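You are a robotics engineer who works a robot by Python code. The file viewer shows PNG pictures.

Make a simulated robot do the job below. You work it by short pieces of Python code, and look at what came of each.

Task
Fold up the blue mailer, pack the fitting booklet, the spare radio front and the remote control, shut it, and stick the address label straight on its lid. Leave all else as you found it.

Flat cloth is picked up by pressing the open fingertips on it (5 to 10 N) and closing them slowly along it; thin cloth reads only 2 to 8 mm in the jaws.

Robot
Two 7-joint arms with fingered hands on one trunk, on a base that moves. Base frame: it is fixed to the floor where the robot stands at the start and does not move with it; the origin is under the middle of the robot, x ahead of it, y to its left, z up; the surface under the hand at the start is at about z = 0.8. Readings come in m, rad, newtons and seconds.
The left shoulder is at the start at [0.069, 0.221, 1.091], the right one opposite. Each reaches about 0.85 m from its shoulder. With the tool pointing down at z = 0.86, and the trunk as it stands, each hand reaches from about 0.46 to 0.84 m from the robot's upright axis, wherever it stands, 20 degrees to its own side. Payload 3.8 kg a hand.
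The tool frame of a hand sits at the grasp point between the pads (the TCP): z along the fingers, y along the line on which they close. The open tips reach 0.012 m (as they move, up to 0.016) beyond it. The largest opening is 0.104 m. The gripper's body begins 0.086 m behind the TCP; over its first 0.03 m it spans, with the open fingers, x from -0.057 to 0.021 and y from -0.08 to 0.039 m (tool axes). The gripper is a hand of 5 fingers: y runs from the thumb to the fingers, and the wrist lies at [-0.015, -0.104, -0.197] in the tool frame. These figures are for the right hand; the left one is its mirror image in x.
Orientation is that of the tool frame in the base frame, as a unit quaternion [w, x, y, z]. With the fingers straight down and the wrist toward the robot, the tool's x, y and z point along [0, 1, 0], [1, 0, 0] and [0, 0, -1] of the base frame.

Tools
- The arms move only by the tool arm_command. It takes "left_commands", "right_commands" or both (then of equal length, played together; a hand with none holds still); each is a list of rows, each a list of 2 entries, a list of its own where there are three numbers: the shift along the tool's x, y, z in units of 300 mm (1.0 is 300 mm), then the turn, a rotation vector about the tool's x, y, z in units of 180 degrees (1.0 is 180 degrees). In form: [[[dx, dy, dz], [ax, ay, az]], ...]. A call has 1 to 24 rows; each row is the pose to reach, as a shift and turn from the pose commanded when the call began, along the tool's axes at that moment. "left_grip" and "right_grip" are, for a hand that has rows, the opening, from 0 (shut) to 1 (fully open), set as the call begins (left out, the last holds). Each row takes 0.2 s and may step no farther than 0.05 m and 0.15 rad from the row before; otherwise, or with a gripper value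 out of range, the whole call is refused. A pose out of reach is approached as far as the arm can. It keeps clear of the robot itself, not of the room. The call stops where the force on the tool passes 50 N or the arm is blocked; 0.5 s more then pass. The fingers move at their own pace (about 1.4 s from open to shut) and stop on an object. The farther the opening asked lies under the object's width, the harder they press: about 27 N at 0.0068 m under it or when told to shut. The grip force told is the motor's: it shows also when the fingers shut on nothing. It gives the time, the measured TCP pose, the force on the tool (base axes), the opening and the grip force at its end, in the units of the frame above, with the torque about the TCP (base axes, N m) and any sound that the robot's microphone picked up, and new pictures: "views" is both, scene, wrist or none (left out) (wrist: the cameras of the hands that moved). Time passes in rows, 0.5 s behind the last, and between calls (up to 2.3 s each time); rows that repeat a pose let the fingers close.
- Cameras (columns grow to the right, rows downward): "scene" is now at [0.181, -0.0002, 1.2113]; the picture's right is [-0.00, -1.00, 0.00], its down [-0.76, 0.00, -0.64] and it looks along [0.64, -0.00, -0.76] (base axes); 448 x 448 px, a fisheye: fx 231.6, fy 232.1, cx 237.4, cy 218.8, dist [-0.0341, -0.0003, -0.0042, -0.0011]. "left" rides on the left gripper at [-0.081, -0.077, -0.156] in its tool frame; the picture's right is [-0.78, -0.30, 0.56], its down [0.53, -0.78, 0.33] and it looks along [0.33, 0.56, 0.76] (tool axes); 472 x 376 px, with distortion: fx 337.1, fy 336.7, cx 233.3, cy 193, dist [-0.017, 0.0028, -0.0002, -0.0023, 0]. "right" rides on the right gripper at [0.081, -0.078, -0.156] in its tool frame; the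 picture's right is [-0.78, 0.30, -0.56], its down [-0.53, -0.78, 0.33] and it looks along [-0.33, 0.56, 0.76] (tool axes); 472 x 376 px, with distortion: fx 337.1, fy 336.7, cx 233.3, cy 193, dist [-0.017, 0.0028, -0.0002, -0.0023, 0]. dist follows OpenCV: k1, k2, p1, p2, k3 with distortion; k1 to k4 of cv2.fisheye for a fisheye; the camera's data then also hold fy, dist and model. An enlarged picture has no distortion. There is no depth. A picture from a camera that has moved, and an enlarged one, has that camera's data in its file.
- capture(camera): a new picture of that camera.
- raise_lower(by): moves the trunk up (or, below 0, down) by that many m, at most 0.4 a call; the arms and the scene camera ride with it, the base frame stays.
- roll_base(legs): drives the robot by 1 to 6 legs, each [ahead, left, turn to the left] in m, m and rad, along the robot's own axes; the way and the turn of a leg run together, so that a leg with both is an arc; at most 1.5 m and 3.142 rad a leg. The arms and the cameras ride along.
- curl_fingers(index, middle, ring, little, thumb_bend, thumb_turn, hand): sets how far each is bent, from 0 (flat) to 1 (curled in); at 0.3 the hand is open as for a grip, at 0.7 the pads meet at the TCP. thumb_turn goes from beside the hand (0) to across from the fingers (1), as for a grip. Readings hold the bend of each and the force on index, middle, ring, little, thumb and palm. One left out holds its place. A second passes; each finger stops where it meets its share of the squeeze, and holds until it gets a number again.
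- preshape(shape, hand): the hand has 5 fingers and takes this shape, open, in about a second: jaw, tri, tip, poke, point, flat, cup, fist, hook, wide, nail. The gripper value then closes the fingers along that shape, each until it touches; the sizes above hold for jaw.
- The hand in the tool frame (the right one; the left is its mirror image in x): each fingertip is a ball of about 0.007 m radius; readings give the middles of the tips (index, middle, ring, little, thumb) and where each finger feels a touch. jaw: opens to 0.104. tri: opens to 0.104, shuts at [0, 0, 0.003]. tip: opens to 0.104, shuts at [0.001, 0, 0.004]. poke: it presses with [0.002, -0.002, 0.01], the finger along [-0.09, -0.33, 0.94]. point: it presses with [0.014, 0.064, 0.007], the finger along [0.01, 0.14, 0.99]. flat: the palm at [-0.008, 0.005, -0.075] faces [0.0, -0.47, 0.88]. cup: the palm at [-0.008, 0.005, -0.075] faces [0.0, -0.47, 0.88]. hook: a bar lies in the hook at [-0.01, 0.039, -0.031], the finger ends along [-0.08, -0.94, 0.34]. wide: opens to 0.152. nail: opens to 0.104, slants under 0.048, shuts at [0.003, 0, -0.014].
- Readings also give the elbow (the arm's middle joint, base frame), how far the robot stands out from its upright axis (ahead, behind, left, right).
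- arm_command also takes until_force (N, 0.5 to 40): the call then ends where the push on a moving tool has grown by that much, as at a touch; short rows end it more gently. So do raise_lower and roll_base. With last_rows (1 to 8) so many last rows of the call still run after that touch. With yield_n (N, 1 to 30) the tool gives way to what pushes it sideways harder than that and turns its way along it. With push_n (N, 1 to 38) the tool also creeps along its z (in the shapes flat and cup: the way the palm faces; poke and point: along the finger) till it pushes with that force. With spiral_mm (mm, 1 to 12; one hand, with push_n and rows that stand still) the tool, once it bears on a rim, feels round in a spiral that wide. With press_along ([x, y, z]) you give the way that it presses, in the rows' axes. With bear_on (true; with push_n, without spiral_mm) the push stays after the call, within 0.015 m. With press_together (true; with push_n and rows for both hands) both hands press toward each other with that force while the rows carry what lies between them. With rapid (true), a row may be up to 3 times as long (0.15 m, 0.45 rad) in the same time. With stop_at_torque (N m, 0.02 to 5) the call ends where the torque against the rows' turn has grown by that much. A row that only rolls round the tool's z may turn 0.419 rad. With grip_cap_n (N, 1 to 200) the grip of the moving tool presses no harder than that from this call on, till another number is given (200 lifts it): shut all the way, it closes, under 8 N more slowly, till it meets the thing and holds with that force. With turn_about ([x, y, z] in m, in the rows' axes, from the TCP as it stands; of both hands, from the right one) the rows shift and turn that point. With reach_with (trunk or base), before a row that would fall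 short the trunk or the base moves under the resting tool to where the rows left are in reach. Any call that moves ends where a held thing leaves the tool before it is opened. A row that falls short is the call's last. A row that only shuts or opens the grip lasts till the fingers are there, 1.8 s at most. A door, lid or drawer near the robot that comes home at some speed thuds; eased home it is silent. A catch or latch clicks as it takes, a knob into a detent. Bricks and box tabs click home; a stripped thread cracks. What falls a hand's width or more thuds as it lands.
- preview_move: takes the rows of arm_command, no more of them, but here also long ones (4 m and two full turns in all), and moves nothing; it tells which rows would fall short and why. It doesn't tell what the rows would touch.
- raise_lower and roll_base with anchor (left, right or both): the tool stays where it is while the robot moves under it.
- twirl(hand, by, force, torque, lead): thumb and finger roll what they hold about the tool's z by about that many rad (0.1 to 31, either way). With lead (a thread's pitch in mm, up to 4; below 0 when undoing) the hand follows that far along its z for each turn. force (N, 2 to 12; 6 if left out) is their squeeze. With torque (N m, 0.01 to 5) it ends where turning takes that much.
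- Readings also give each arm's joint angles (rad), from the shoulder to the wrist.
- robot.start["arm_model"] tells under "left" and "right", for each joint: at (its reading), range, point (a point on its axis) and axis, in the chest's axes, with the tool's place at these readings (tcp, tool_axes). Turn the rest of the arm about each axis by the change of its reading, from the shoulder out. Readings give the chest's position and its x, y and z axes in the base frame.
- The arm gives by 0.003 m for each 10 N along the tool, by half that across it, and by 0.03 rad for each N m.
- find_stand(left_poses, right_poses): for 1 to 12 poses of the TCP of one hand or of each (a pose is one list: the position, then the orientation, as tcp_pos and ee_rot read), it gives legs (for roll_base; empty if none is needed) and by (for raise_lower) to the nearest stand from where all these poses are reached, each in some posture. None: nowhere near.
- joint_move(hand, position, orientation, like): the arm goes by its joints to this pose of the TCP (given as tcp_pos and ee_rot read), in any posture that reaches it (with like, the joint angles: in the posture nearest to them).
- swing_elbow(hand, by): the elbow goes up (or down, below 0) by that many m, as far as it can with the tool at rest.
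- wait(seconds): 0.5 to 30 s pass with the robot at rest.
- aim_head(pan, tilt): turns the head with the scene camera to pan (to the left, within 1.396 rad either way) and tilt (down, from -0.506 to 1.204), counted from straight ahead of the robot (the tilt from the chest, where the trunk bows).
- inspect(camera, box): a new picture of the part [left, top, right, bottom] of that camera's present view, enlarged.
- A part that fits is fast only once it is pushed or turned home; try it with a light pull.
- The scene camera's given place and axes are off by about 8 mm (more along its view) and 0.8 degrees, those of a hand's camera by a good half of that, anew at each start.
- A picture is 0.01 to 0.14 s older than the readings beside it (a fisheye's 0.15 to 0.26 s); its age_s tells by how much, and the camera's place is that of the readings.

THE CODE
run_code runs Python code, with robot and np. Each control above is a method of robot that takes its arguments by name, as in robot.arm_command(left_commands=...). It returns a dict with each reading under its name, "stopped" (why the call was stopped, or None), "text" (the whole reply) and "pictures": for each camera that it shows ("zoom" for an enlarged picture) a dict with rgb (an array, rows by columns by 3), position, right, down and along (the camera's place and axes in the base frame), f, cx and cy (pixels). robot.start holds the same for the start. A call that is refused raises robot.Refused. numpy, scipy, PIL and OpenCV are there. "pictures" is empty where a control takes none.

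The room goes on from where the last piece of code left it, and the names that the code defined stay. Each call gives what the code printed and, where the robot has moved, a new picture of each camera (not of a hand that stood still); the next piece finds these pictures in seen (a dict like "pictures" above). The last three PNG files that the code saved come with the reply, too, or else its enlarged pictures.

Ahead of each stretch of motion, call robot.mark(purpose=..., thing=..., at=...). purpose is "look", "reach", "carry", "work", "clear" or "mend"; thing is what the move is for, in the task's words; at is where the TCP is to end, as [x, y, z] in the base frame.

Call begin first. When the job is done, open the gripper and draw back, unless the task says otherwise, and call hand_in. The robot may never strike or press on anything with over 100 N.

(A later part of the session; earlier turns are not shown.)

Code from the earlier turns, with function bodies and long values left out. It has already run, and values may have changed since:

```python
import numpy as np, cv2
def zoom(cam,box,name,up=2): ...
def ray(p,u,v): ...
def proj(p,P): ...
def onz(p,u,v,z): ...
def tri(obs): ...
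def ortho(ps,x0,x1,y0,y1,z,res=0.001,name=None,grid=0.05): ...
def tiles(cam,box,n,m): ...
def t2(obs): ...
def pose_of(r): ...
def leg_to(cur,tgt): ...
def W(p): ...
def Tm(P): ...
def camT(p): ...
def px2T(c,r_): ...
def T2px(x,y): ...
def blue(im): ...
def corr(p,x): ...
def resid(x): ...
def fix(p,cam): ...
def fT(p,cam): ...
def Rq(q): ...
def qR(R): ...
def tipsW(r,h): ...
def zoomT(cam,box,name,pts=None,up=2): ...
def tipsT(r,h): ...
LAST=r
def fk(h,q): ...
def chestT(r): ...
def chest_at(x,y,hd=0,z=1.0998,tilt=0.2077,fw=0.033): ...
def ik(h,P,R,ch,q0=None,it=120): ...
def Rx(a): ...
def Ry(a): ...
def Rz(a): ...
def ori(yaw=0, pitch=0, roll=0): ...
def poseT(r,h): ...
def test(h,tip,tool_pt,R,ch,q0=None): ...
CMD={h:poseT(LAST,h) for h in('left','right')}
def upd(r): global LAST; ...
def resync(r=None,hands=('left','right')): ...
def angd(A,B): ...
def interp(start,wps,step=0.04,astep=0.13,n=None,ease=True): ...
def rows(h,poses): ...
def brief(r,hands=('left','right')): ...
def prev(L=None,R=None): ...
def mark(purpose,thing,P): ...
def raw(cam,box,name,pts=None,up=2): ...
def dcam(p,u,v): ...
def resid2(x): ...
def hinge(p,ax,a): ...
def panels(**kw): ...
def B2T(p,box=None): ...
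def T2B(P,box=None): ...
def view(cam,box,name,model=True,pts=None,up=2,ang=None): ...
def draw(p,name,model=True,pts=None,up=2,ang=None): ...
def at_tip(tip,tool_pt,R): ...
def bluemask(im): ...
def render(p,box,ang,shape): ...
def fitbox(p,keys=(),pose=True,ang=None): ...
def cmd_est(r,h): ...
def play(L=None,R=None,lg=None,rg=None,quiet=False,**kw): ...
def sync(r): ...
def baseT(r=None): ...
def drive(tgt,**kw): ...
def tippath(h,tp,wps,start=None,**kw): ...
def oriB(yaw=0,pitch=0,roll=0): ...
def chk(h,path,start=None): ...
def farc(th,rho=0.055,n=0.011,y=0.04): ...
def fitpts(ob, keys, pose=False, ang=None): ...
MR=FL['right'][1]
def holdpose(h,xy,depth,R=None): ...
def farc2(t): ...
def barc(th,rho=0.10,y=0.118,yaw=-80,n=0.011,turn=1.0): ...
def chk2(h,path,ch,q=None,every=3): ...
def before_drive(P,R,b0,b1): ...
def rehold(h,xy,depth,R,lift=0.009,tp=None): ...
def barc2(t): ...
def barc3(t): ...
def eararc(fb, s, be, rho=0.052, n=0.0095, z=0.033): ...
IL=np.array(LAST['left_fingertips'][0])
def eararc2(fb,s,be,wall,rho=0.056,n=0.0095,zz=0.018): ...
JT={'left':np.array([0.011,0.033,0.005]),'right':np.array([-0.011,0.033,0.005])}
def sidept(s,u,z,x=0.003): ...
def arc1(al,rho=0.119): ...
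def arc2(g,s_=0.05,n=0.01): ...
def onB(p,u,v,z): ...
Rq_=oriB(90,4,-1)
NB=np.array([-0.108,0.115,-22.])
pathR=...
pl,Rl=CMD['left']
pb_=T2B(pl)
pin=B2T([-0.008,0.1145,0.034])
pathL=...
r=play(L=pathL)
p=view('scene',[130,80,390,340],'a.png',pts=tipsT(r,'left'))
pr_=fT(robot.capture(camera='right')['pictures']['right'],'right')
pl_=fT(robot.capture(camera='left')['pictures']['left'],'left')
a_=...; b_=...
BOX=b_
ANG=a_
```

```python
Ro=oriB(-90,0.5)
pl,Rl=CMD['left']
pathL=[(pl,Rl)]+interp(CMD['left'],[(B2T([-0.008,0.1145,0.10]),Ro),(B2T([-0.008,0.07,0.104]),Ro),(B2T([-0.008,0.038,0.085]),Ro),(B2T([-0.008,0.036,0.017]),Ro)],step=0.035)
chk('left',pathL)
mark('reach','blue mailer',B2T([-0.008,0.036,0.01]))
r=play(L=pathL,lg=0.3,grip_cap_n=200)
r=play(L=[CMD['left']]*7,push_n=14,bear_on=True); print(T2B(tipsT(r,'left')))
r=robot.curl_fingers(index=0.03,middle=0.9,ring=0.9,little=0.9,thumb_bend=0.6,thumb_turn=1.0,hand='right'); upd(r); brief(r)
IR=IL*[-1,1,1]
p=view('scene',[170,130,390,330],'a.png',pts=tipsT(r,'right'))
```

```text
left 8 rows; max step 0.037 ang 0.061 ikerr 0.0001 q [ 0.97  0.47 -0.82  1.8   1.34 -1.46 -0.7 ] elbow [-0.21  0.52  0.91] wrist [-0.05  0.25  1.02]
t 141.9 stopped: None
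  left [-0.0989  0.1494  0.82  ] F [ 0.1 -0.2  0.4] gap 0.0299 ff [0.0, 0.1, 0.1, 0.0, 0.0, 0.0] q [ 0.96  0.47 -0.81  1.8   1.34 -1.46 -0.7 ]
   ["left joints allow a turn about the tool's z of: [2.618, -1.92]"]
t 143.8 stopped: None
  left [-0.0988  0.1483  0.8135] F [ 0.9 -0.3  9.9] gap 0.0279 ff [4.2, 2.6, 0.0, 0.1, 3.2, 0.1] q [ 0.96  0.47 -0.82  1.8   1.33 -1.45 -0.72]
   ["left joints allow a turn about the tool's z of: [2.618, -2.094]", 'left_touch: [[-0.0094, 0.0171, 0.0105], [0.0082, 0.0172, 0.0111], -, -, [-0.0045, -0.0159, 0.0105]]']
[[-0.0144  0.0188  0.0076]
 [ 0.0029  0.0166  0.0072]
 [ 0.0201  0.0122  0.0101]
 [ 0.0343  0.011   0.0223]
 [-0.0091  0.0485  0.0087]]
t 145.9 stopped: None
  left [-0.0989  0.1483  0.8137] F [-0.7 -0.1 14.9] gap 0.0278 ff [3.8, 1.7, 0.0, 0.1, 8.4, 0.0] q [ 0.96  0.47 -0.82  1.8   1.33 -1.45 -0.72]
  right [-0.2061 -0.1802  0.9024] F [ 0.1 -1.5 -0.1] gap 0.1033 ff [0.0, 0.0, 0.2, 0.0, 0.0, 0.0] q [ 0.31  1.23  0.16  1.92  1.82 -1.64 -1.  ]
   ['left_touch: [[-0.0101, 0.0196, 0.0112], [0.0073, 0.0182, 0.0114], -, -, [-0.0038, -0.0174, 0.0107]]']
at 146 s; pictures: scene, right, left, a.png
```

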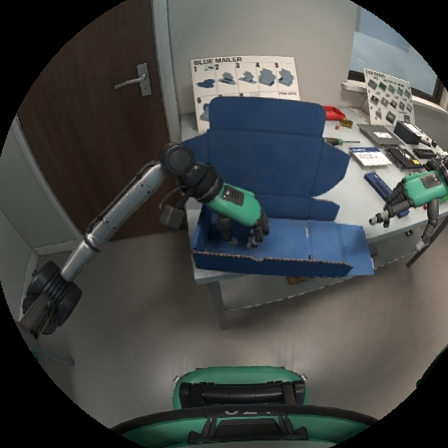

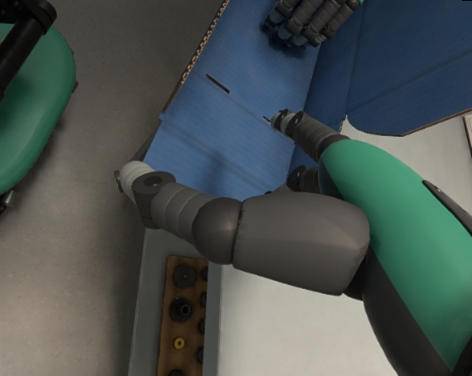

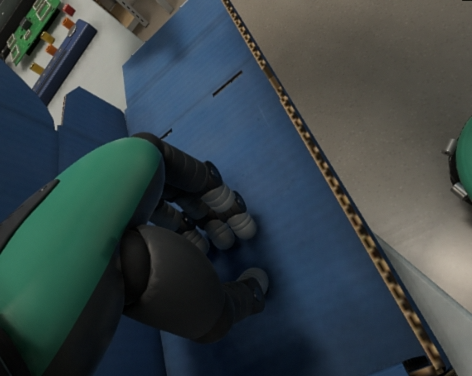

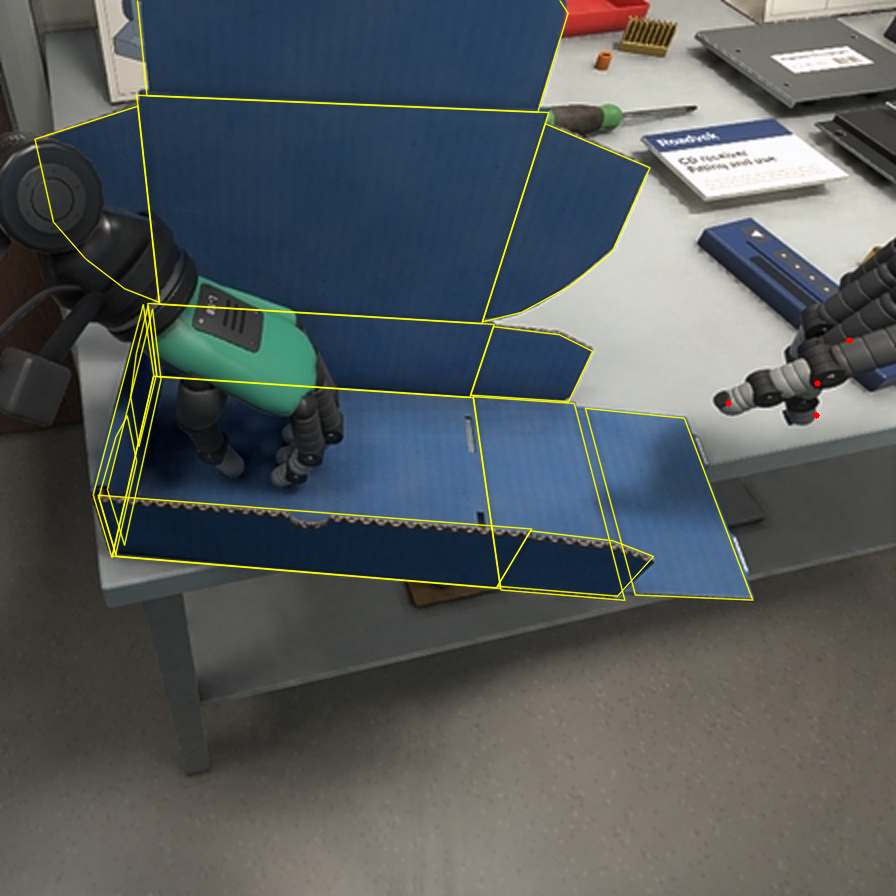

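```python
print(LAST['right_bend'],LAST['right_fingertips'])
wps=[(B2T([0.06,-0.215,0.07]),oriB(90,-6)),(B2T([0.097,-0.205,0.04]),oriB(92,-10)),(B2T([0.098,-0.175,0.026]),oriB(92,-13))]
p1=tippath('right',IR,wps,step=0.025)
wps=[(eararc2(1,-1,b,np.interp(b,[90,130],[88,85]),rho=0.054,zz=np.interp(b,[0,60],[0.024,0.018])),oriB(np.interp(b,[0,60,140],[92,85,68]),np.interp(b,[-5,50],[-13,-20]))) for b in list(range(-5,126,10))+[134]]
p2=tippath('right',IR,wps,start=p1[-1],step=0.014)
chk('right',p1+p2); prev(R=p1+p2)
mark('work','back right ear of the blue mailer',p2[-1][0])
r=play(R=p1+p2+[p2[-1]]*2); brief(r,('left',)); print(r['right_fingertips']); print(T2B(tipsT(r,'right')))
ANG.update(br=134,b=85)
p=view('scene',[220,150,380,310],'a.png',pts=tipsT(r,'right'))
pr_=fT(robot.capture(camera='right')['pictures']['right'],'right'); draw(pr_,'c.png')
```

```text
[0.03, 0.48, 0.53, 0.65, 0.65, 0.32] [[0.0113, 0.0937, -0.0211], [-0.0115, 0.0314, 0.01], [-0.0302, 0.0283, 0.0038], [-0.0506, 0.0125, -0.0115], [0.0727, -0.0071, -0.0252]]
right 20 rows; max step 0.026 ang 0.052 ikerr 0.0003 q [ 0.81  0.91 -0.53  2.04  1.25 -1.67 -0.33] elbow [-0.43 -0.23  0.95] wrist [-0.16 -0.09  1.06]
every row is in reach
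right fingertips at the last pose, as now bent (base frame): [[0.505, 0.596, 0.825], [0.464, 0.538, 0.817], [0.474, 0.522, 0.825], [0.479, 0.499, 0.843], [0.394, 0.591, 0.863]]
t 150.8 stopped: None
  right [-0.1492 -0.0574  0.8367] F [-2.7  0.2  0.2] gap 0.104 ff [2.0, 0.0, 0.0, 0.0, 0.0, 0.0] q [ 0.8   0.88 -0.52  2.03  1.24 -1.69 -0.34]
   ["right joints allow a turn about the tool's z of: [3.142, -2.793]", 'left_touch: [[-0.0096, 0.0196, 0.0103], [0.0068, 0.0183, 0.0113], -, -, [-0.0044, -0.0165, 0.0101]]', 'right_touch: [[0.0022, 0.1026, -0.0228], -, -, -, -]']
t 150.8 stopped: None
  left [-0.0988  0.1483  0.8138] F [-0.2  0.  13.2] gap 0.0279 ff [3.7, 1.4, 0.1, 0.1, 8.5, 0.0] q [ 0.96  0.47 -0.82  1.8   1.33 -1.45 -0.72]
   ["right joints allow a turn about the tool's z of: [3.142, -2.793]", 'left_touch: [[-0.0096, 0.0196, 0.0103], [0.0068, 0.0183, 0.0113], -, -, [-0.0044, -0.0165, 0.0101]]', 'right_touch: [[0.0022, 0.1026, -0.0228], -, -, -, -]']
[[0.0066, 0.0947, -0.0238], [-0.0102, -0.0142, -0.0386], [-0.0234, -0.0162, -0.0433], [-0.0392, -0.018, -0.0502], [-0.0001, -0.021, 0.0031]]
[[ 0.0342 -0.0825  0.0234]
 [ 0.0162 -0.1795  0.0746]
 [ 0.0285 -0.1844  0.0797]
 [ 0.0435 -0.1893  0.0868]
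 [-0.0005 -0.1954  0.0378]]
at 151 s; pictures: scene, right, a.png, c.png
```

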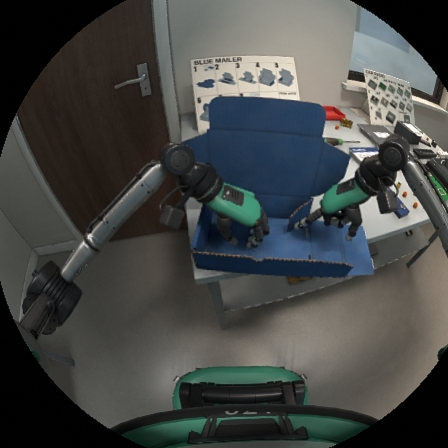

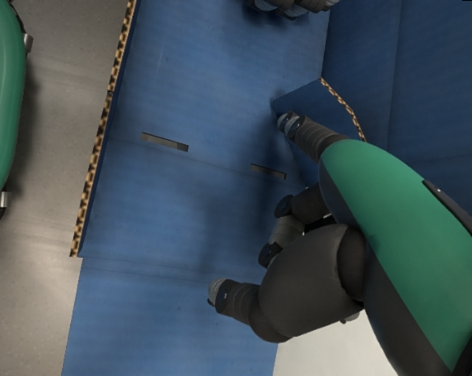

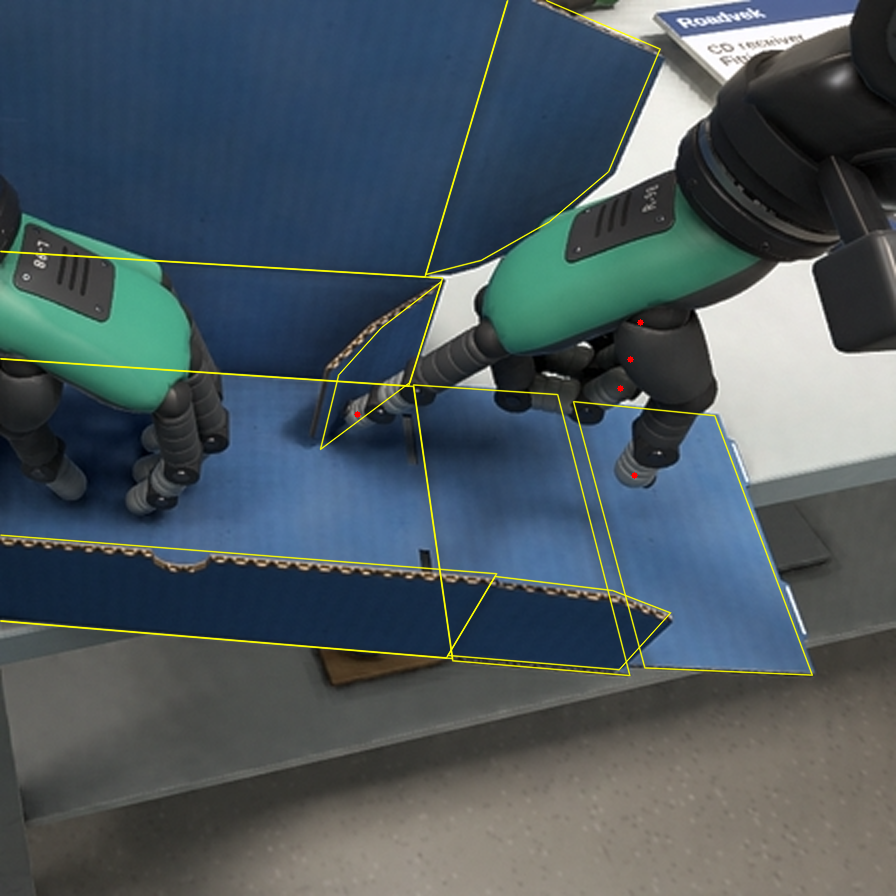

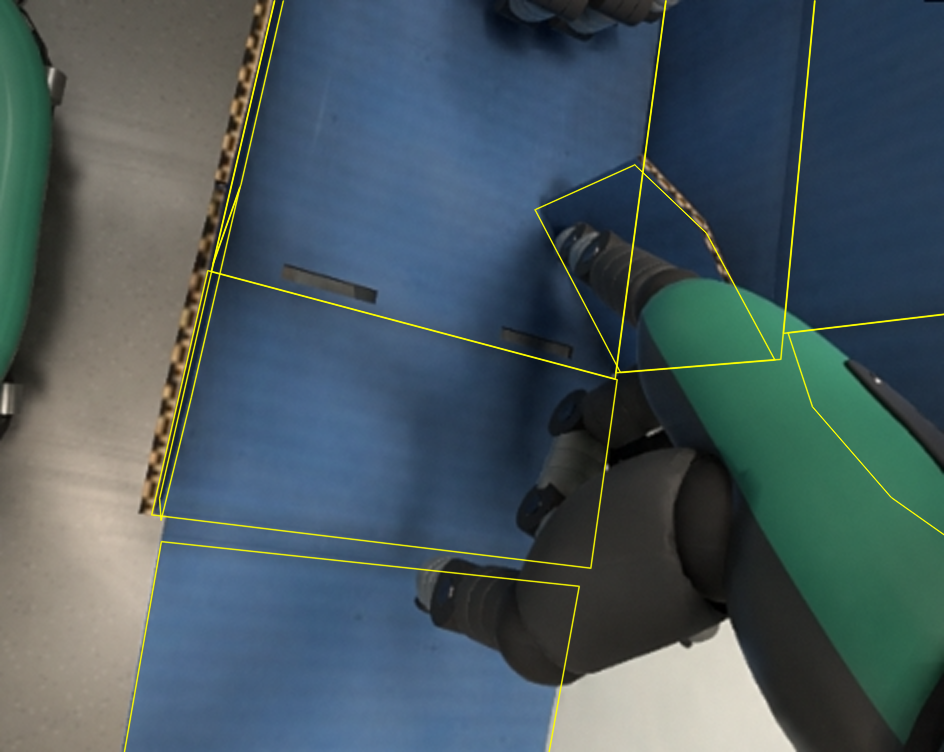

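```python
p0=tippath('right',IR,[(eararc2(1,-1,140,85,rho=0.054,zz=0.018),oriB(68,-20))],n=2,ease=False)
mark('work','back right ear of the blue mailer',p0[-1][0])
r=play(R=p0+[p0[-1]]*2); print(T2B(tipsT(r,'right')))
wps=[(eararc2(1,-1,b,86,rho=0.054,zz=0.02),oriB(72,-18)) for b in (120,100,80)]+[(B2T([0.005,-0.175,0.034]),oriB(80,-14)),(B2T([-0.04,-0.207,0.036]),oriB(85,-12)),(B2T([-0.093,-0.205,0.032]),oriB(88,-12)),(B2T([-0.098,-0.175,0.026]),oriB(90,-13))]
p1=tippath('right',IR,wps,step=0.024); chk('right',p1); prev(R=p1)
mark('reach','front right ear of the blue mailer',p1[-1][0])
r=play(R=p1)
ANG.update(br=88,b=86)
p=view('scene',[220,150,380,310],'a.png',pts=tipsT(r,'right'))
```

```text
t 152.1 stopped: None
  right [-0.1456 -0.0536  0.8375] F [-2.5 -2.  -0.1] gap 0.1023 ff [3.1, 0.0, 0.1, 0.0, 0.1, 0.0] q [ 0.81  0.87 -0.53  2.03  1.22 -1.7  -0.31]
   ["right joints allow a turn about the tool's z of: [3.142, -2.793]", 'left_touch: [[-0.009, 0.0192, 0.0114], [0.0068, 0.0186, 0.0111], -, -, [-0.0037, -0.018, 0.0116]]', 'right_touch: [[0.0031, 0.1019, -0.0206], -, -, -, -]']
[[ 0.0378 -0.0795  0.0218]
 [ 0.0182 -0.175   0.0754]
 [ 0.0304 -0.1801  0.0805]
 [ 0.0454 -0.1853  0.0877]
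 [ 0.0013 -0.1906  0.0386]]
right 12 rows; max step 0.022 ang 0.076 ikerr 0.0003 q [-0.2   1.19  0.39  2.28  1.61 -1.51 -0.91] elbow [-0.59 -0.25  0.99] wrist [-0.27 -0.18  1.05]
every row is in reach
right fingertips at the last pose, as now bent (base frame): [[0.352, 0.589, 0.829], [0.311, 0.495, 0.871], [0.323, 0.486, 0.875], [0.335, 0.478, 0.882], [0.294, 0.487, 0.832]]
t 154.9 stopped: None
  right [-0.2658 -0.1171  0.8315] F [-0.2  0.1  0. ] gap 0.1019 ff [0.0, 0.0, 0.1, 0.0, 0.1, 0.0] q [-0.19  1.22  0.38  2.27  1.63 -1.49 -0.91]
   ["right joints allow a turn about the tool's z of: [0.524, -2.793]", 'left_touch: [[-0.0099, 0.0192, 0.0114], [0.0067, 0.019, 0.0108], -, -, [-0.0045, -0.0178, 0.0109]]']
at 155 s; pictures: scene, right, a.png
```

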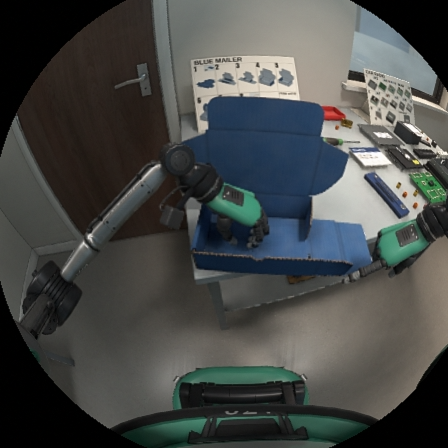

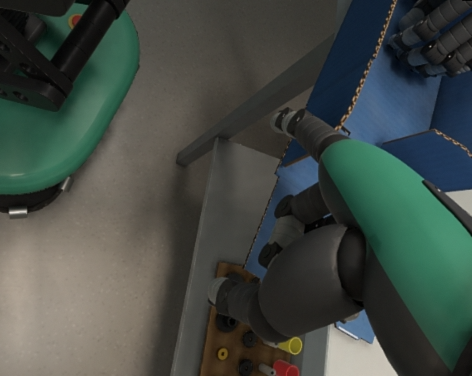

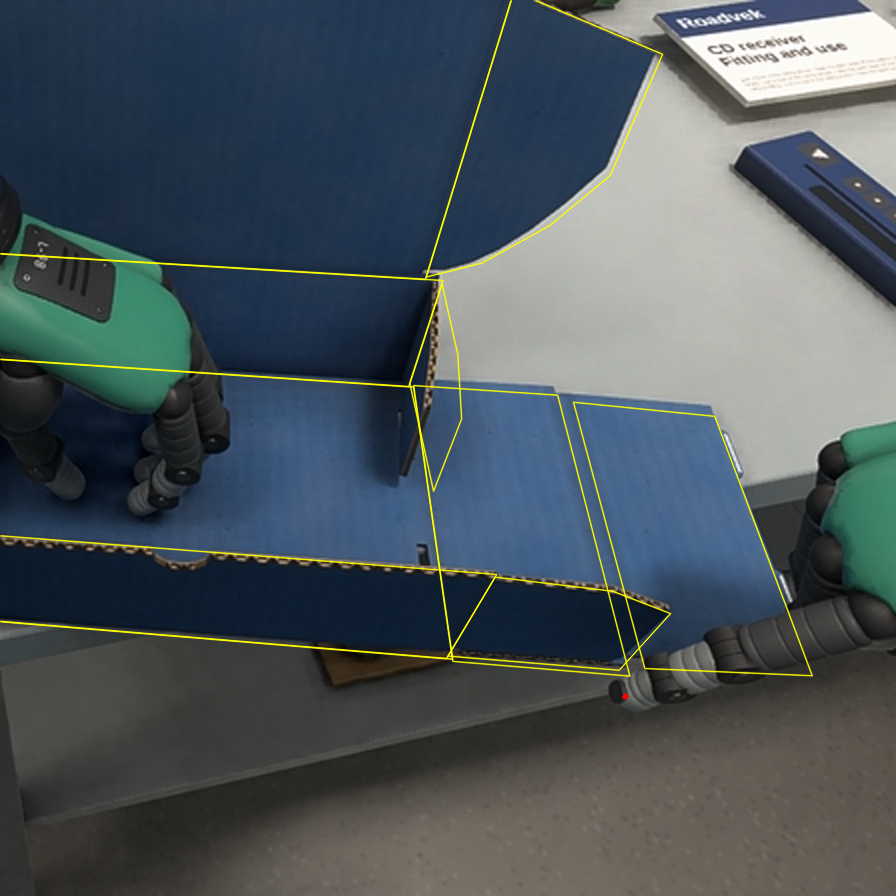

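```python
b_,a_=fitpts([(p,712,406,'ir',2),(p,553,387,'sr',2),(p,666,607,'fr',2),(p,656,52,'wr',4),(p,404,475,'br',1),(p,428,412,'br',2)],['b','f','br'],pose=True); print(b_,a_)
BOX=np.array([-0.1005,0.1125,-17.1]); ANG.update(br=a_['br'])
wps=[(eararc2(-1,-1,b,np.interp(b,[90,130],[90,86]),rho=0.054,zz=np.interp(b,[0,60],[0.024,0.018])),oriB(np.interp(b,[0,60,140],[90,88,84]),np.interp(b,[-5,50],[-13,-21]))) for b in list(range(-5,126,10))+[134]]
p2=tippath('right',IR,wps,step=0.014); chk('right',p2); prev(R=p2)
mark('work','front right ear of the blue mailer',p2[-1][0])
r=play(R=p2+[p2[-1]]*2); brief(r,('left',)); print(T2B(tipsT(r,'right')))
ANG.update(fr=135,f=86)
p=view('scene',[220,150,380,310],'a.png',pts=tipsT(r,'right'))
pr_=fT(robot.capture(camera='right')['pictures']['right'],'right'); draw(pr_,'c.png')
```

```text
res [1.2 0.8 0.2 1.2 1.9 1.4]
[ -0.0952   0.1109 -17.9515] {'f': 85.8, 'b': 87.4, 'lid': 0, 'wl': 0, 'bl': 90, 'fl': 90, 'sl': 90, 'pl': 90, 'il': 90, 'br': 97.8}
right 12 rows; max step 0.014 ang 0.037 ikerr 0.0002 q [ 0.76  0.95 -0.52  2.13  1.33 -1.7  -0.53] elbow [-0.45 -0.24  0.95] wrist [-0.18 -0.08  1.06]
every row is in reach
right fingertips at the last pose, as now bent (base frame): [[0.456, 0.628, 0.825], [0.415, 0.542, 0.88], [0.426, 0.533, 0.884], [0.438, 0.524, 0.891], [0.394, 0.531, 0.843]]
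  off target right [0.0013 0.0029 0.001 ] 0.009
t 158.2 stopped: None
  right [-0.1791 -0.0483  0.8386] F [ 1.9 -2.1 -1.4] gap 0.1073 ff [2.5, 0.0, 0.0, 0.0, 0.1, 0.0] q [ 0.79  0.94 -0.53  2.13  1.34 -1.71 -0.52]
   ["right joints allow a turn about the tool's z of: [1.571, -2.793]", 'left_touch: [[-0.0093, 0.0209, 0.0112], [0.0072, 0.0184, 0.0103], -, -, [-0.0036, -0.0191, 0.0106]]', 'right_touch: [[0.0199, 0.1044, -0.0259], -, -, -, -]']
t 158.2 stopped: None
  left [-0.0991  0.1482  0.814 ] F [-0.7 -0.1 14.4] gap 0.0285 ff [2.8, 1.1, 0.0, 0.0, 10.0, 0.0] q [ 0.96  0.47 -0.82  1.8   1.33 -1.45 -0.71]
   ["right joints allow a turn about the tool's z of: [1.571, -2.793]", 'left_touch: [[-0.0093, 0.0209, 0.0112], [0.0072, 0.0184, 0.0103], -, -, [-0.0036, -0.0191, 0.0106]]', 'right_touch: [[0.0199, 0.1044, -0.0259], -, -, -, -]']
[[-0.0327 -0.0765  0.0232]
 [-0.0176 -0.1774  0.0765]
 [-0.0045 -0.1789  0.0816]
 [ 0.0113 -0.1797  0.0887]
 [-0.0298 -0.1975  0.04  ]]
at 158 s; pictures: scene, right, a.png, c.png
```

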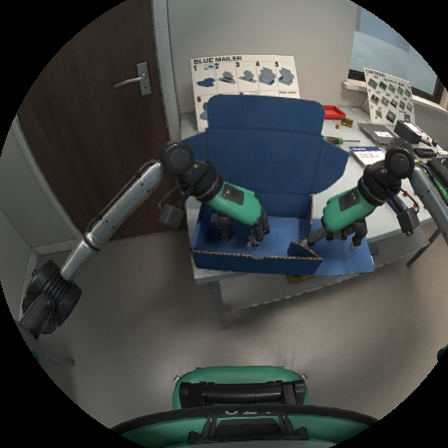

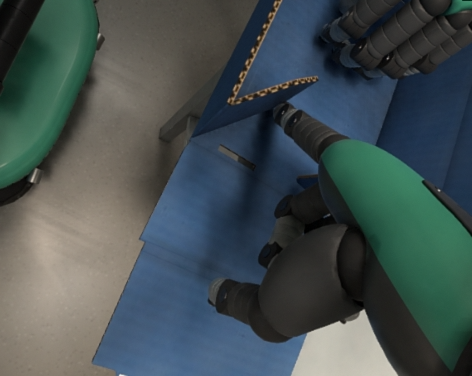

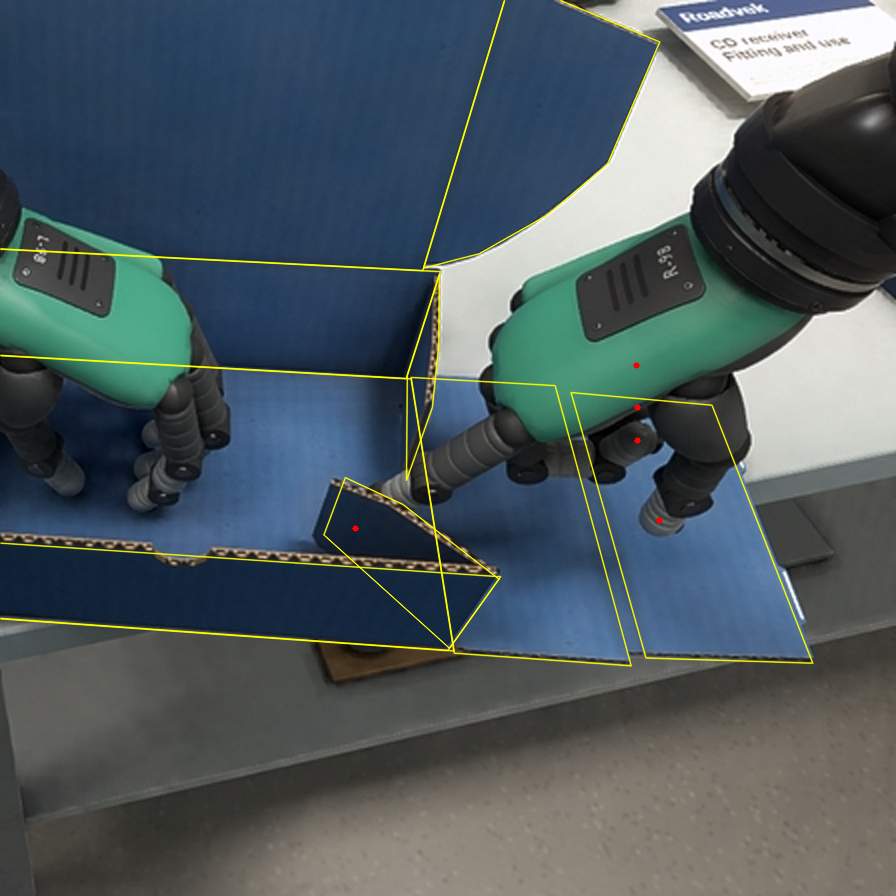

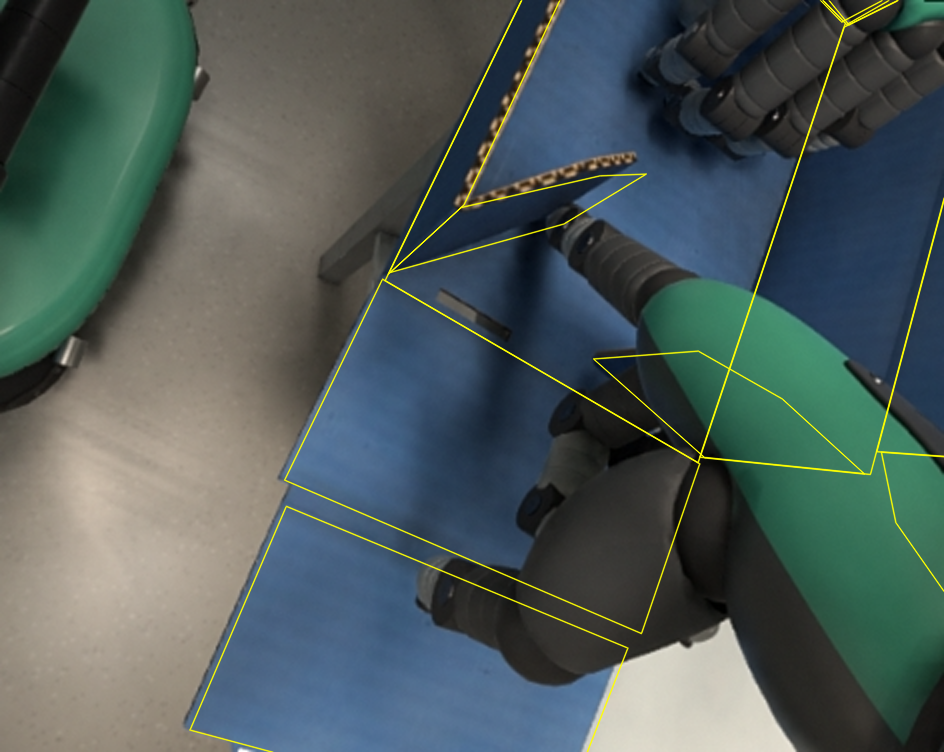

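```python
BOX=np.array([-0.1008,0.1128,-17.1])
wps=[(eararc2(-1,-1,b,88,rho=0.054,zz=0.02),oriB(86,-19)) for b in (118,100,80)]+[(B2T([-0.025,-0.17,0.045]),oriB(86,-12)),(B2T([-0.045,-0.215,0.075]),oriB(86,5))]
p1=tippath('right',IR,wps,step=0.024); chk('right',p1)
mark('reach','right side of the blue mailer',p1[-1][0])
r=play(R=p1)
r=robot.preshape(shape='jaw',hand='right'); upd(r)
wps=[(B2T([-0.038,-0.29,0.05]),oriB(86,32)),(B2T([-0.04,-0.308,-0.005]),oriB(85,65)),(B2T([-0.04,-0.287,-0.036]),oriB(85,82)),(sidept(-1,-0.12,-0.036,x=-0.04),oriB(85,85))]
pA=tippath('right',JT['right'],wps,step=0.035); chk('right',pA); prev(R=pA)
ANG.update(fr=93)
p=view('scene',[220,150,380,310],'a.png',pts=tipsT(r,'right'))
```

```text
right 8 rows; max step 0.023 ang 0.117 ikerr 0.0002 q [-0.13  1.17  0.43  1.95  1.92 -1.49 -1.18] elbow [-0.58 -0.25  0.98] wrist [-0.26 -0.29  1.04]
  off target right [-0.0016 -0.0035 -0.0007] 0.008
t 160.3 stopped: None
  right [-0.2309 -0.1716  0.8485] F [0.2 0.5 0.3] gap 0.1015 ff [0.0, 0.1, 0.1, 0.0, 0.0, 0.0] q [-0.13  1.14  0.44  1.95  1.9  -1.51 -1.18]
   ["right joints allow a turn about the tool's z of: [1.571, -2.269]", 'left_touch: [[-0.0101, 0.0196, 0.0114], [0.0066, 0.0189, 0.0111], -, -, [-0.0035, -0.0181, 0.0108]]']
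right 14 rows; max step 0.033 ang 0.119 ikerr 0.0101 q [ 0.31  0.65 -0.31  0.85  2.84 -1.96 -2.09] elbow [-0.5  -0.16  0.86] wrist [-0.29 -0.3   0.65]
right hand would fall short: row 12 (row 12: joint 5, 6 at its end (1 is at the shoulder); short by 0.008 m and 0.052 rad; another posture of the arm reaches the last pose; with reach_with the robot looks for a place from which the rows are in reach)
right fingertips at the last pose, as now bent (base frame): [[0.352, 0.516, 0.791], [0.366, 0.507, 0.793], [0.376, 0.494, 0.795], [0.377, 0.47, 0.791], [0.349, 0.502, 0.675]]
at 164 s; pictures: scene, right, a.png
```

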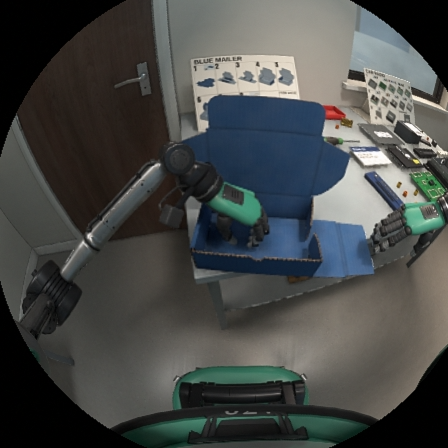

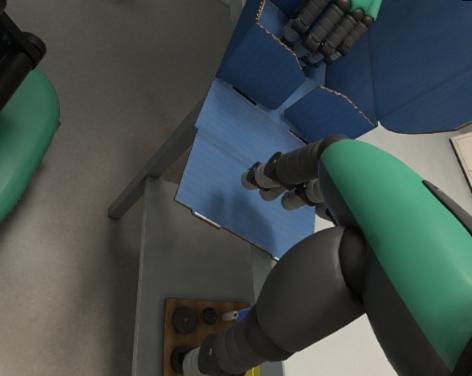

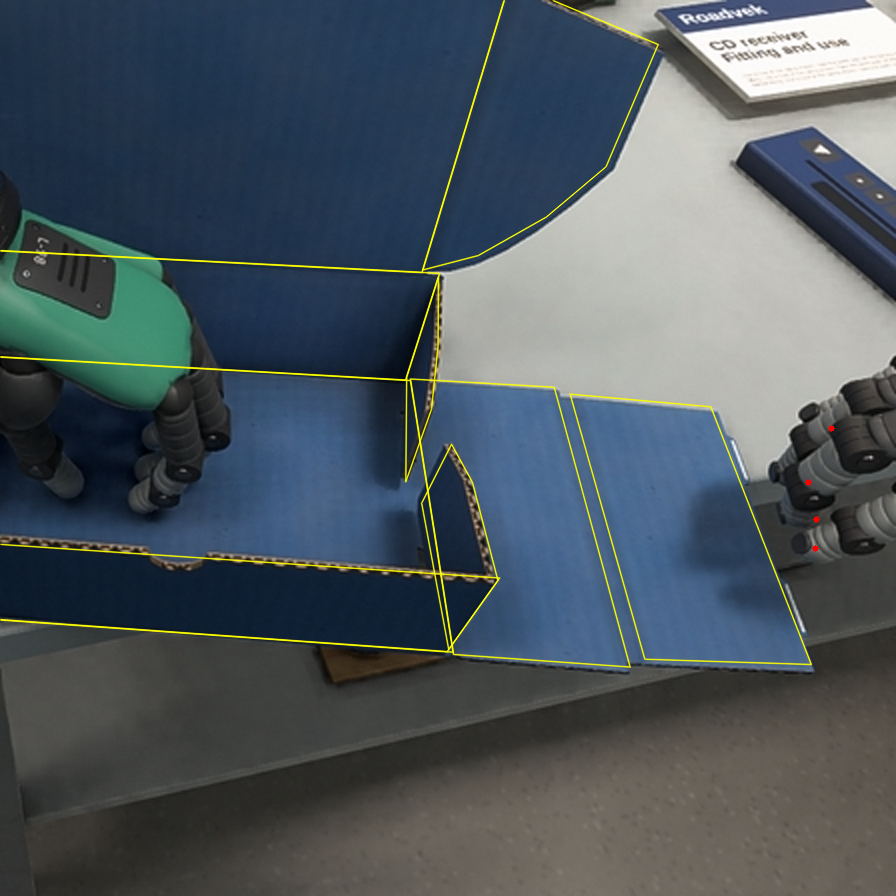

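```python
ANG.update(fr=94,f=87,b=87)
wps=[(B2T([-0.04,-0.29,0.05]),oriB(82,30)),(B2T([-0.042,-0.306,-0.005]),oriB(74,62)),(B2T([-0.042,-0.287,-0.036]),oriB(71,78)),(sidept(-1,-0.122,-0.037,x=-0.04),oriB(71,82))]
pA=tippath('right',JT['right'],wps,step=0.035); chk('right',pA); prev(R=pA)
wps=[(sidept(-1,*arc1(al),x=np.interp(al,[30,80],[-0.04,0.003])),oriB(np.interp(al,[10,80],[71,90]),np.interp(al,[10,50,99],[82,62,40]))) for al in list(range(-10,91,10))+[99]]
wps+=[(sidept(-1,*arc2(45)),oriB(90,36))]
pB=tippath('right',JT['right'],wps,start=pA[-1],step=0.017,astep=0.1); chk('right',pA+pB)
mark('reach','right side of the blue mailer',pA[-1][0])
r=play(R=pA,rg=0.51); print(T2B(tipsT(r,'right')),tipsT(r,'right'))
prev(R=pB)
p=view('scene',[220,150,420,350],'a.png',pts=tipsT(r,'right'))
```

```text
right 13 rows; max step 0.035 ang 0.125 ikerr 0.0003 q [ 0.07  0.34  0.36  1.14  2.41 -1.83 -1.91] elbow [-0.55 -0.09  0.82] wrist [-0.34 -0.28  0.66]
every row is in reach
right fingertips at the last pose, as now bent (base frame): [[0.354, 0.518, 0.79], [0.366, 0.505, 0.792], [0.373, 0.491, 0.794], [0.368, 0.466, 0.792], [0.344, 0.502, 0.675]]
right 31 rows; max step 0.035 ang 0.125 ikerr 0.0003 q [ 0.39  0.8  -0.04  1.95  2.01 -1.33 -1.05] elbow [-0.5  -0.21  0.89] wrist [-0.19 -0.19  1.01]
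t 169.2 stopped: None
  right [-0.2248 -0.1053  0.7359] F [0.5 0.5 0.3] gap 0.0537 ff [0.1, 0.0, 0.1, 0.1, 0.0, 0.1] q [ 0.07  0.33  0.36  1.15  2.4  -1.83 -1.9 ]
   ["right joints allow a turn about the tool's z of: [2.443, -1.047]", 'left_touch: [[-0.0099, 0.0203, 0.011], [0.0069, 0.0183, 0.0111], -, -, [-0.0037, -0.0192, 0.0107]]']
[[-0.0568 -0.2351 -0.034 ]
 [-0.0412 -0.2412 -0.0343]
 [-0.0269 -0.249  -0.0347]
 [-0.0163 -0.266  -0.0304]
 [-0.0553 -0.2462 -0.1018]] [[-0.2242 -0.0952  0.7692]
 [-0.2111 -0.1056  0.7689]
 [-0.1997 -0.1173  0.7685]
 [-0.1946 -0.1367  0.7728]
 [-0.226  -0.1063  0.7014]]
every row is in reach
right fingertips at the last pose, as now bent (base frame): [[0.468, 0.62, 0.925], [0.482, 0.611, 0.925], [0.495, 0.6, 0.928], [0.505, 0.587, 0.939], [0.443, 0.569, 0.886]]
at 169 s; pictures: scene, right, a.png
```

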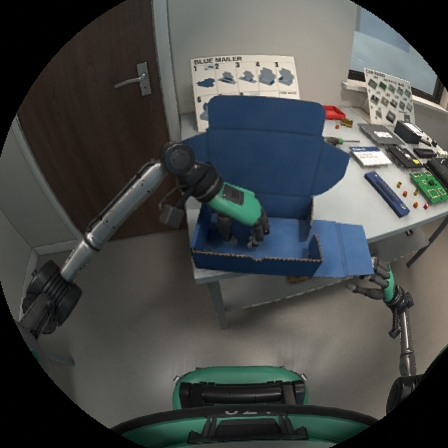

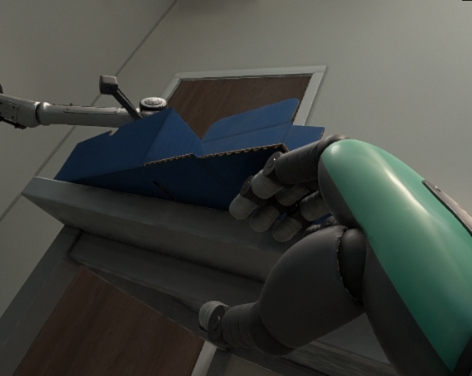

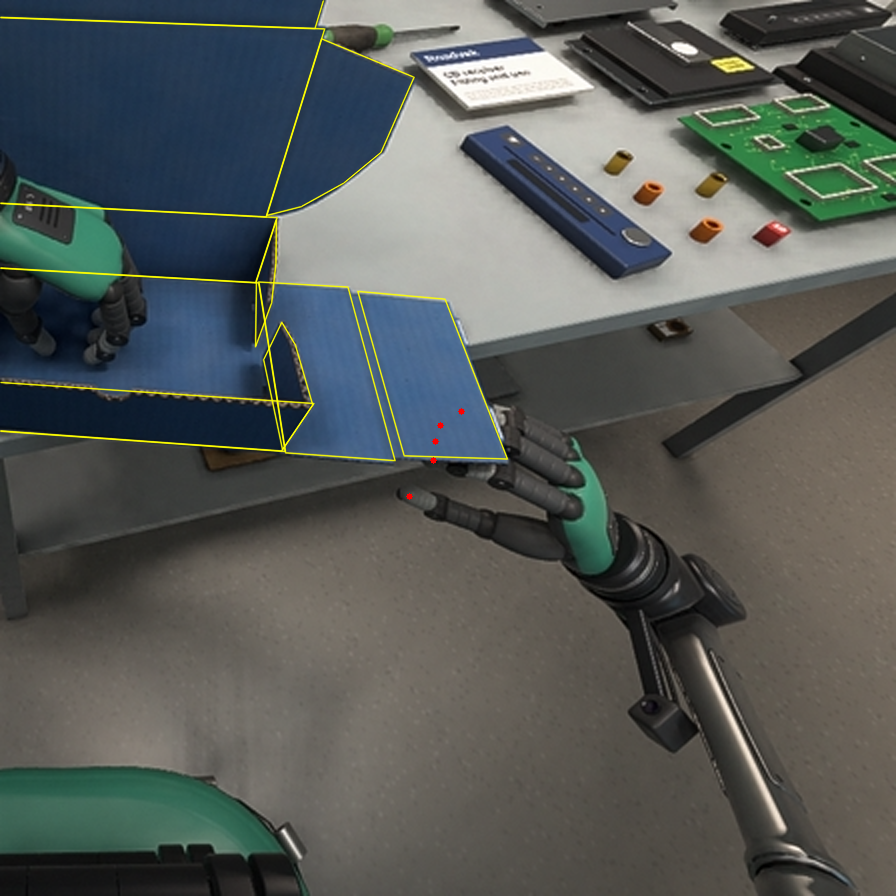

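```python
wps=[(sidept(-1,*arc1(al),x=np.interp(al,[30,80],[-0.04,0.003])),oriB(np.interp(al,[10,80],[71,90]),np.interp(al,[10,50,99],[82,62,40]))) for al in list(range(-10,91,10))+[99]]
wps+=[(sidept(-1,*arc2(g)),oriB(90,th)) for g,th in((45,36),(60,32),(75,26),(86,21))]
pB=tippath('right',JT['right'],wps,step=0.016,astep=0.1); chk('right',pB)
mark('work','right side of the blue mailer',pB[-1][0])
r=play(R=pB); brief(r,('left',)); print(T2B(tipsT(r,'right')))
ANG.update(sr=90,pr=43,ir=43)
p=view('scene',[220,150,380,310],'a.png',pts=tipsT(r,'right'))
pr_=fT(robot.capture(camera='right')['pictures']['right'],'right'); draw(pr_,'c.png',model=False)
pl_=fT(robot.capture(camera='left')['pictures']['left'],'left'); draw(pl_,'b.png',model=False)
```

```text
right 22 rows; max step 0.015 ang 0.091 ikerr 0.0001 q [ 0.55  0.85 -0.24  2.01  1.78 -1.34 -0.86] elbow [-0.47 -0.22  0.91] wrist [-0.17 -0.14  1.03]
t 174.1 stopped: None
  right [-0.1374  0.0246  0.8878] F [ 0.1 -1.1  2.8] gap 0.0537 ff [0.1, 1.9, 0.0, 0.1, 0.6, 0.1] q [ 0.56  0.84 -0.24  2.01  1.78 -1.34 -0.86]
   ["right joints allow a turn about the tool's z of: [3.142, -2.618]", 'left_touch: [[-0.0091, 0.0195, 0.0114], [0.0067, 0.0185, 0.0112], -, -, [-0.0039, -0.0191, 0.0111]]', 'right_touch: [-, [-0.0114, 0.0316, 0.0124], -, -, [-0.0001, -0.0283, 0.006]]']
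t 174.1 stopped: None
  left [-0.0987  0.148   0.8135] F [-0.3  0.1 13.6] gap 0.0286 ff [3.0, 1.3, 0.0, 0.0, 9.8, 0.1] q [ 0.96  0.47 -0.82  1.8   1.33 -1.45 -0.71]
   ["right joints allow a turn about the tool's z of: [3.142, -2.618]", 'left_touch: [[-0.0091, 0.0195, 0.0114], [0.0067, 0.0185, 0.0112], -, -, [-0.0039, -0.0191, 0.0111]]', 'right_touch: [-, [-0.0114, 0.0316, 0.0124], -, -, [-0.0001, -0.0283, 0.006]]']
[[-0.0147 -0.0617  0.0932]
 [ 0.0008 -0.0622  0.093 ]
 [ 0.0182 -0.0639  0.0958]
 [ 0.0337 -0.0661  0.1089]
 [-0.0094 -0.126   0.0692]]
at 174 s; pictures: scene, right, a.png, c.png, b.png
```

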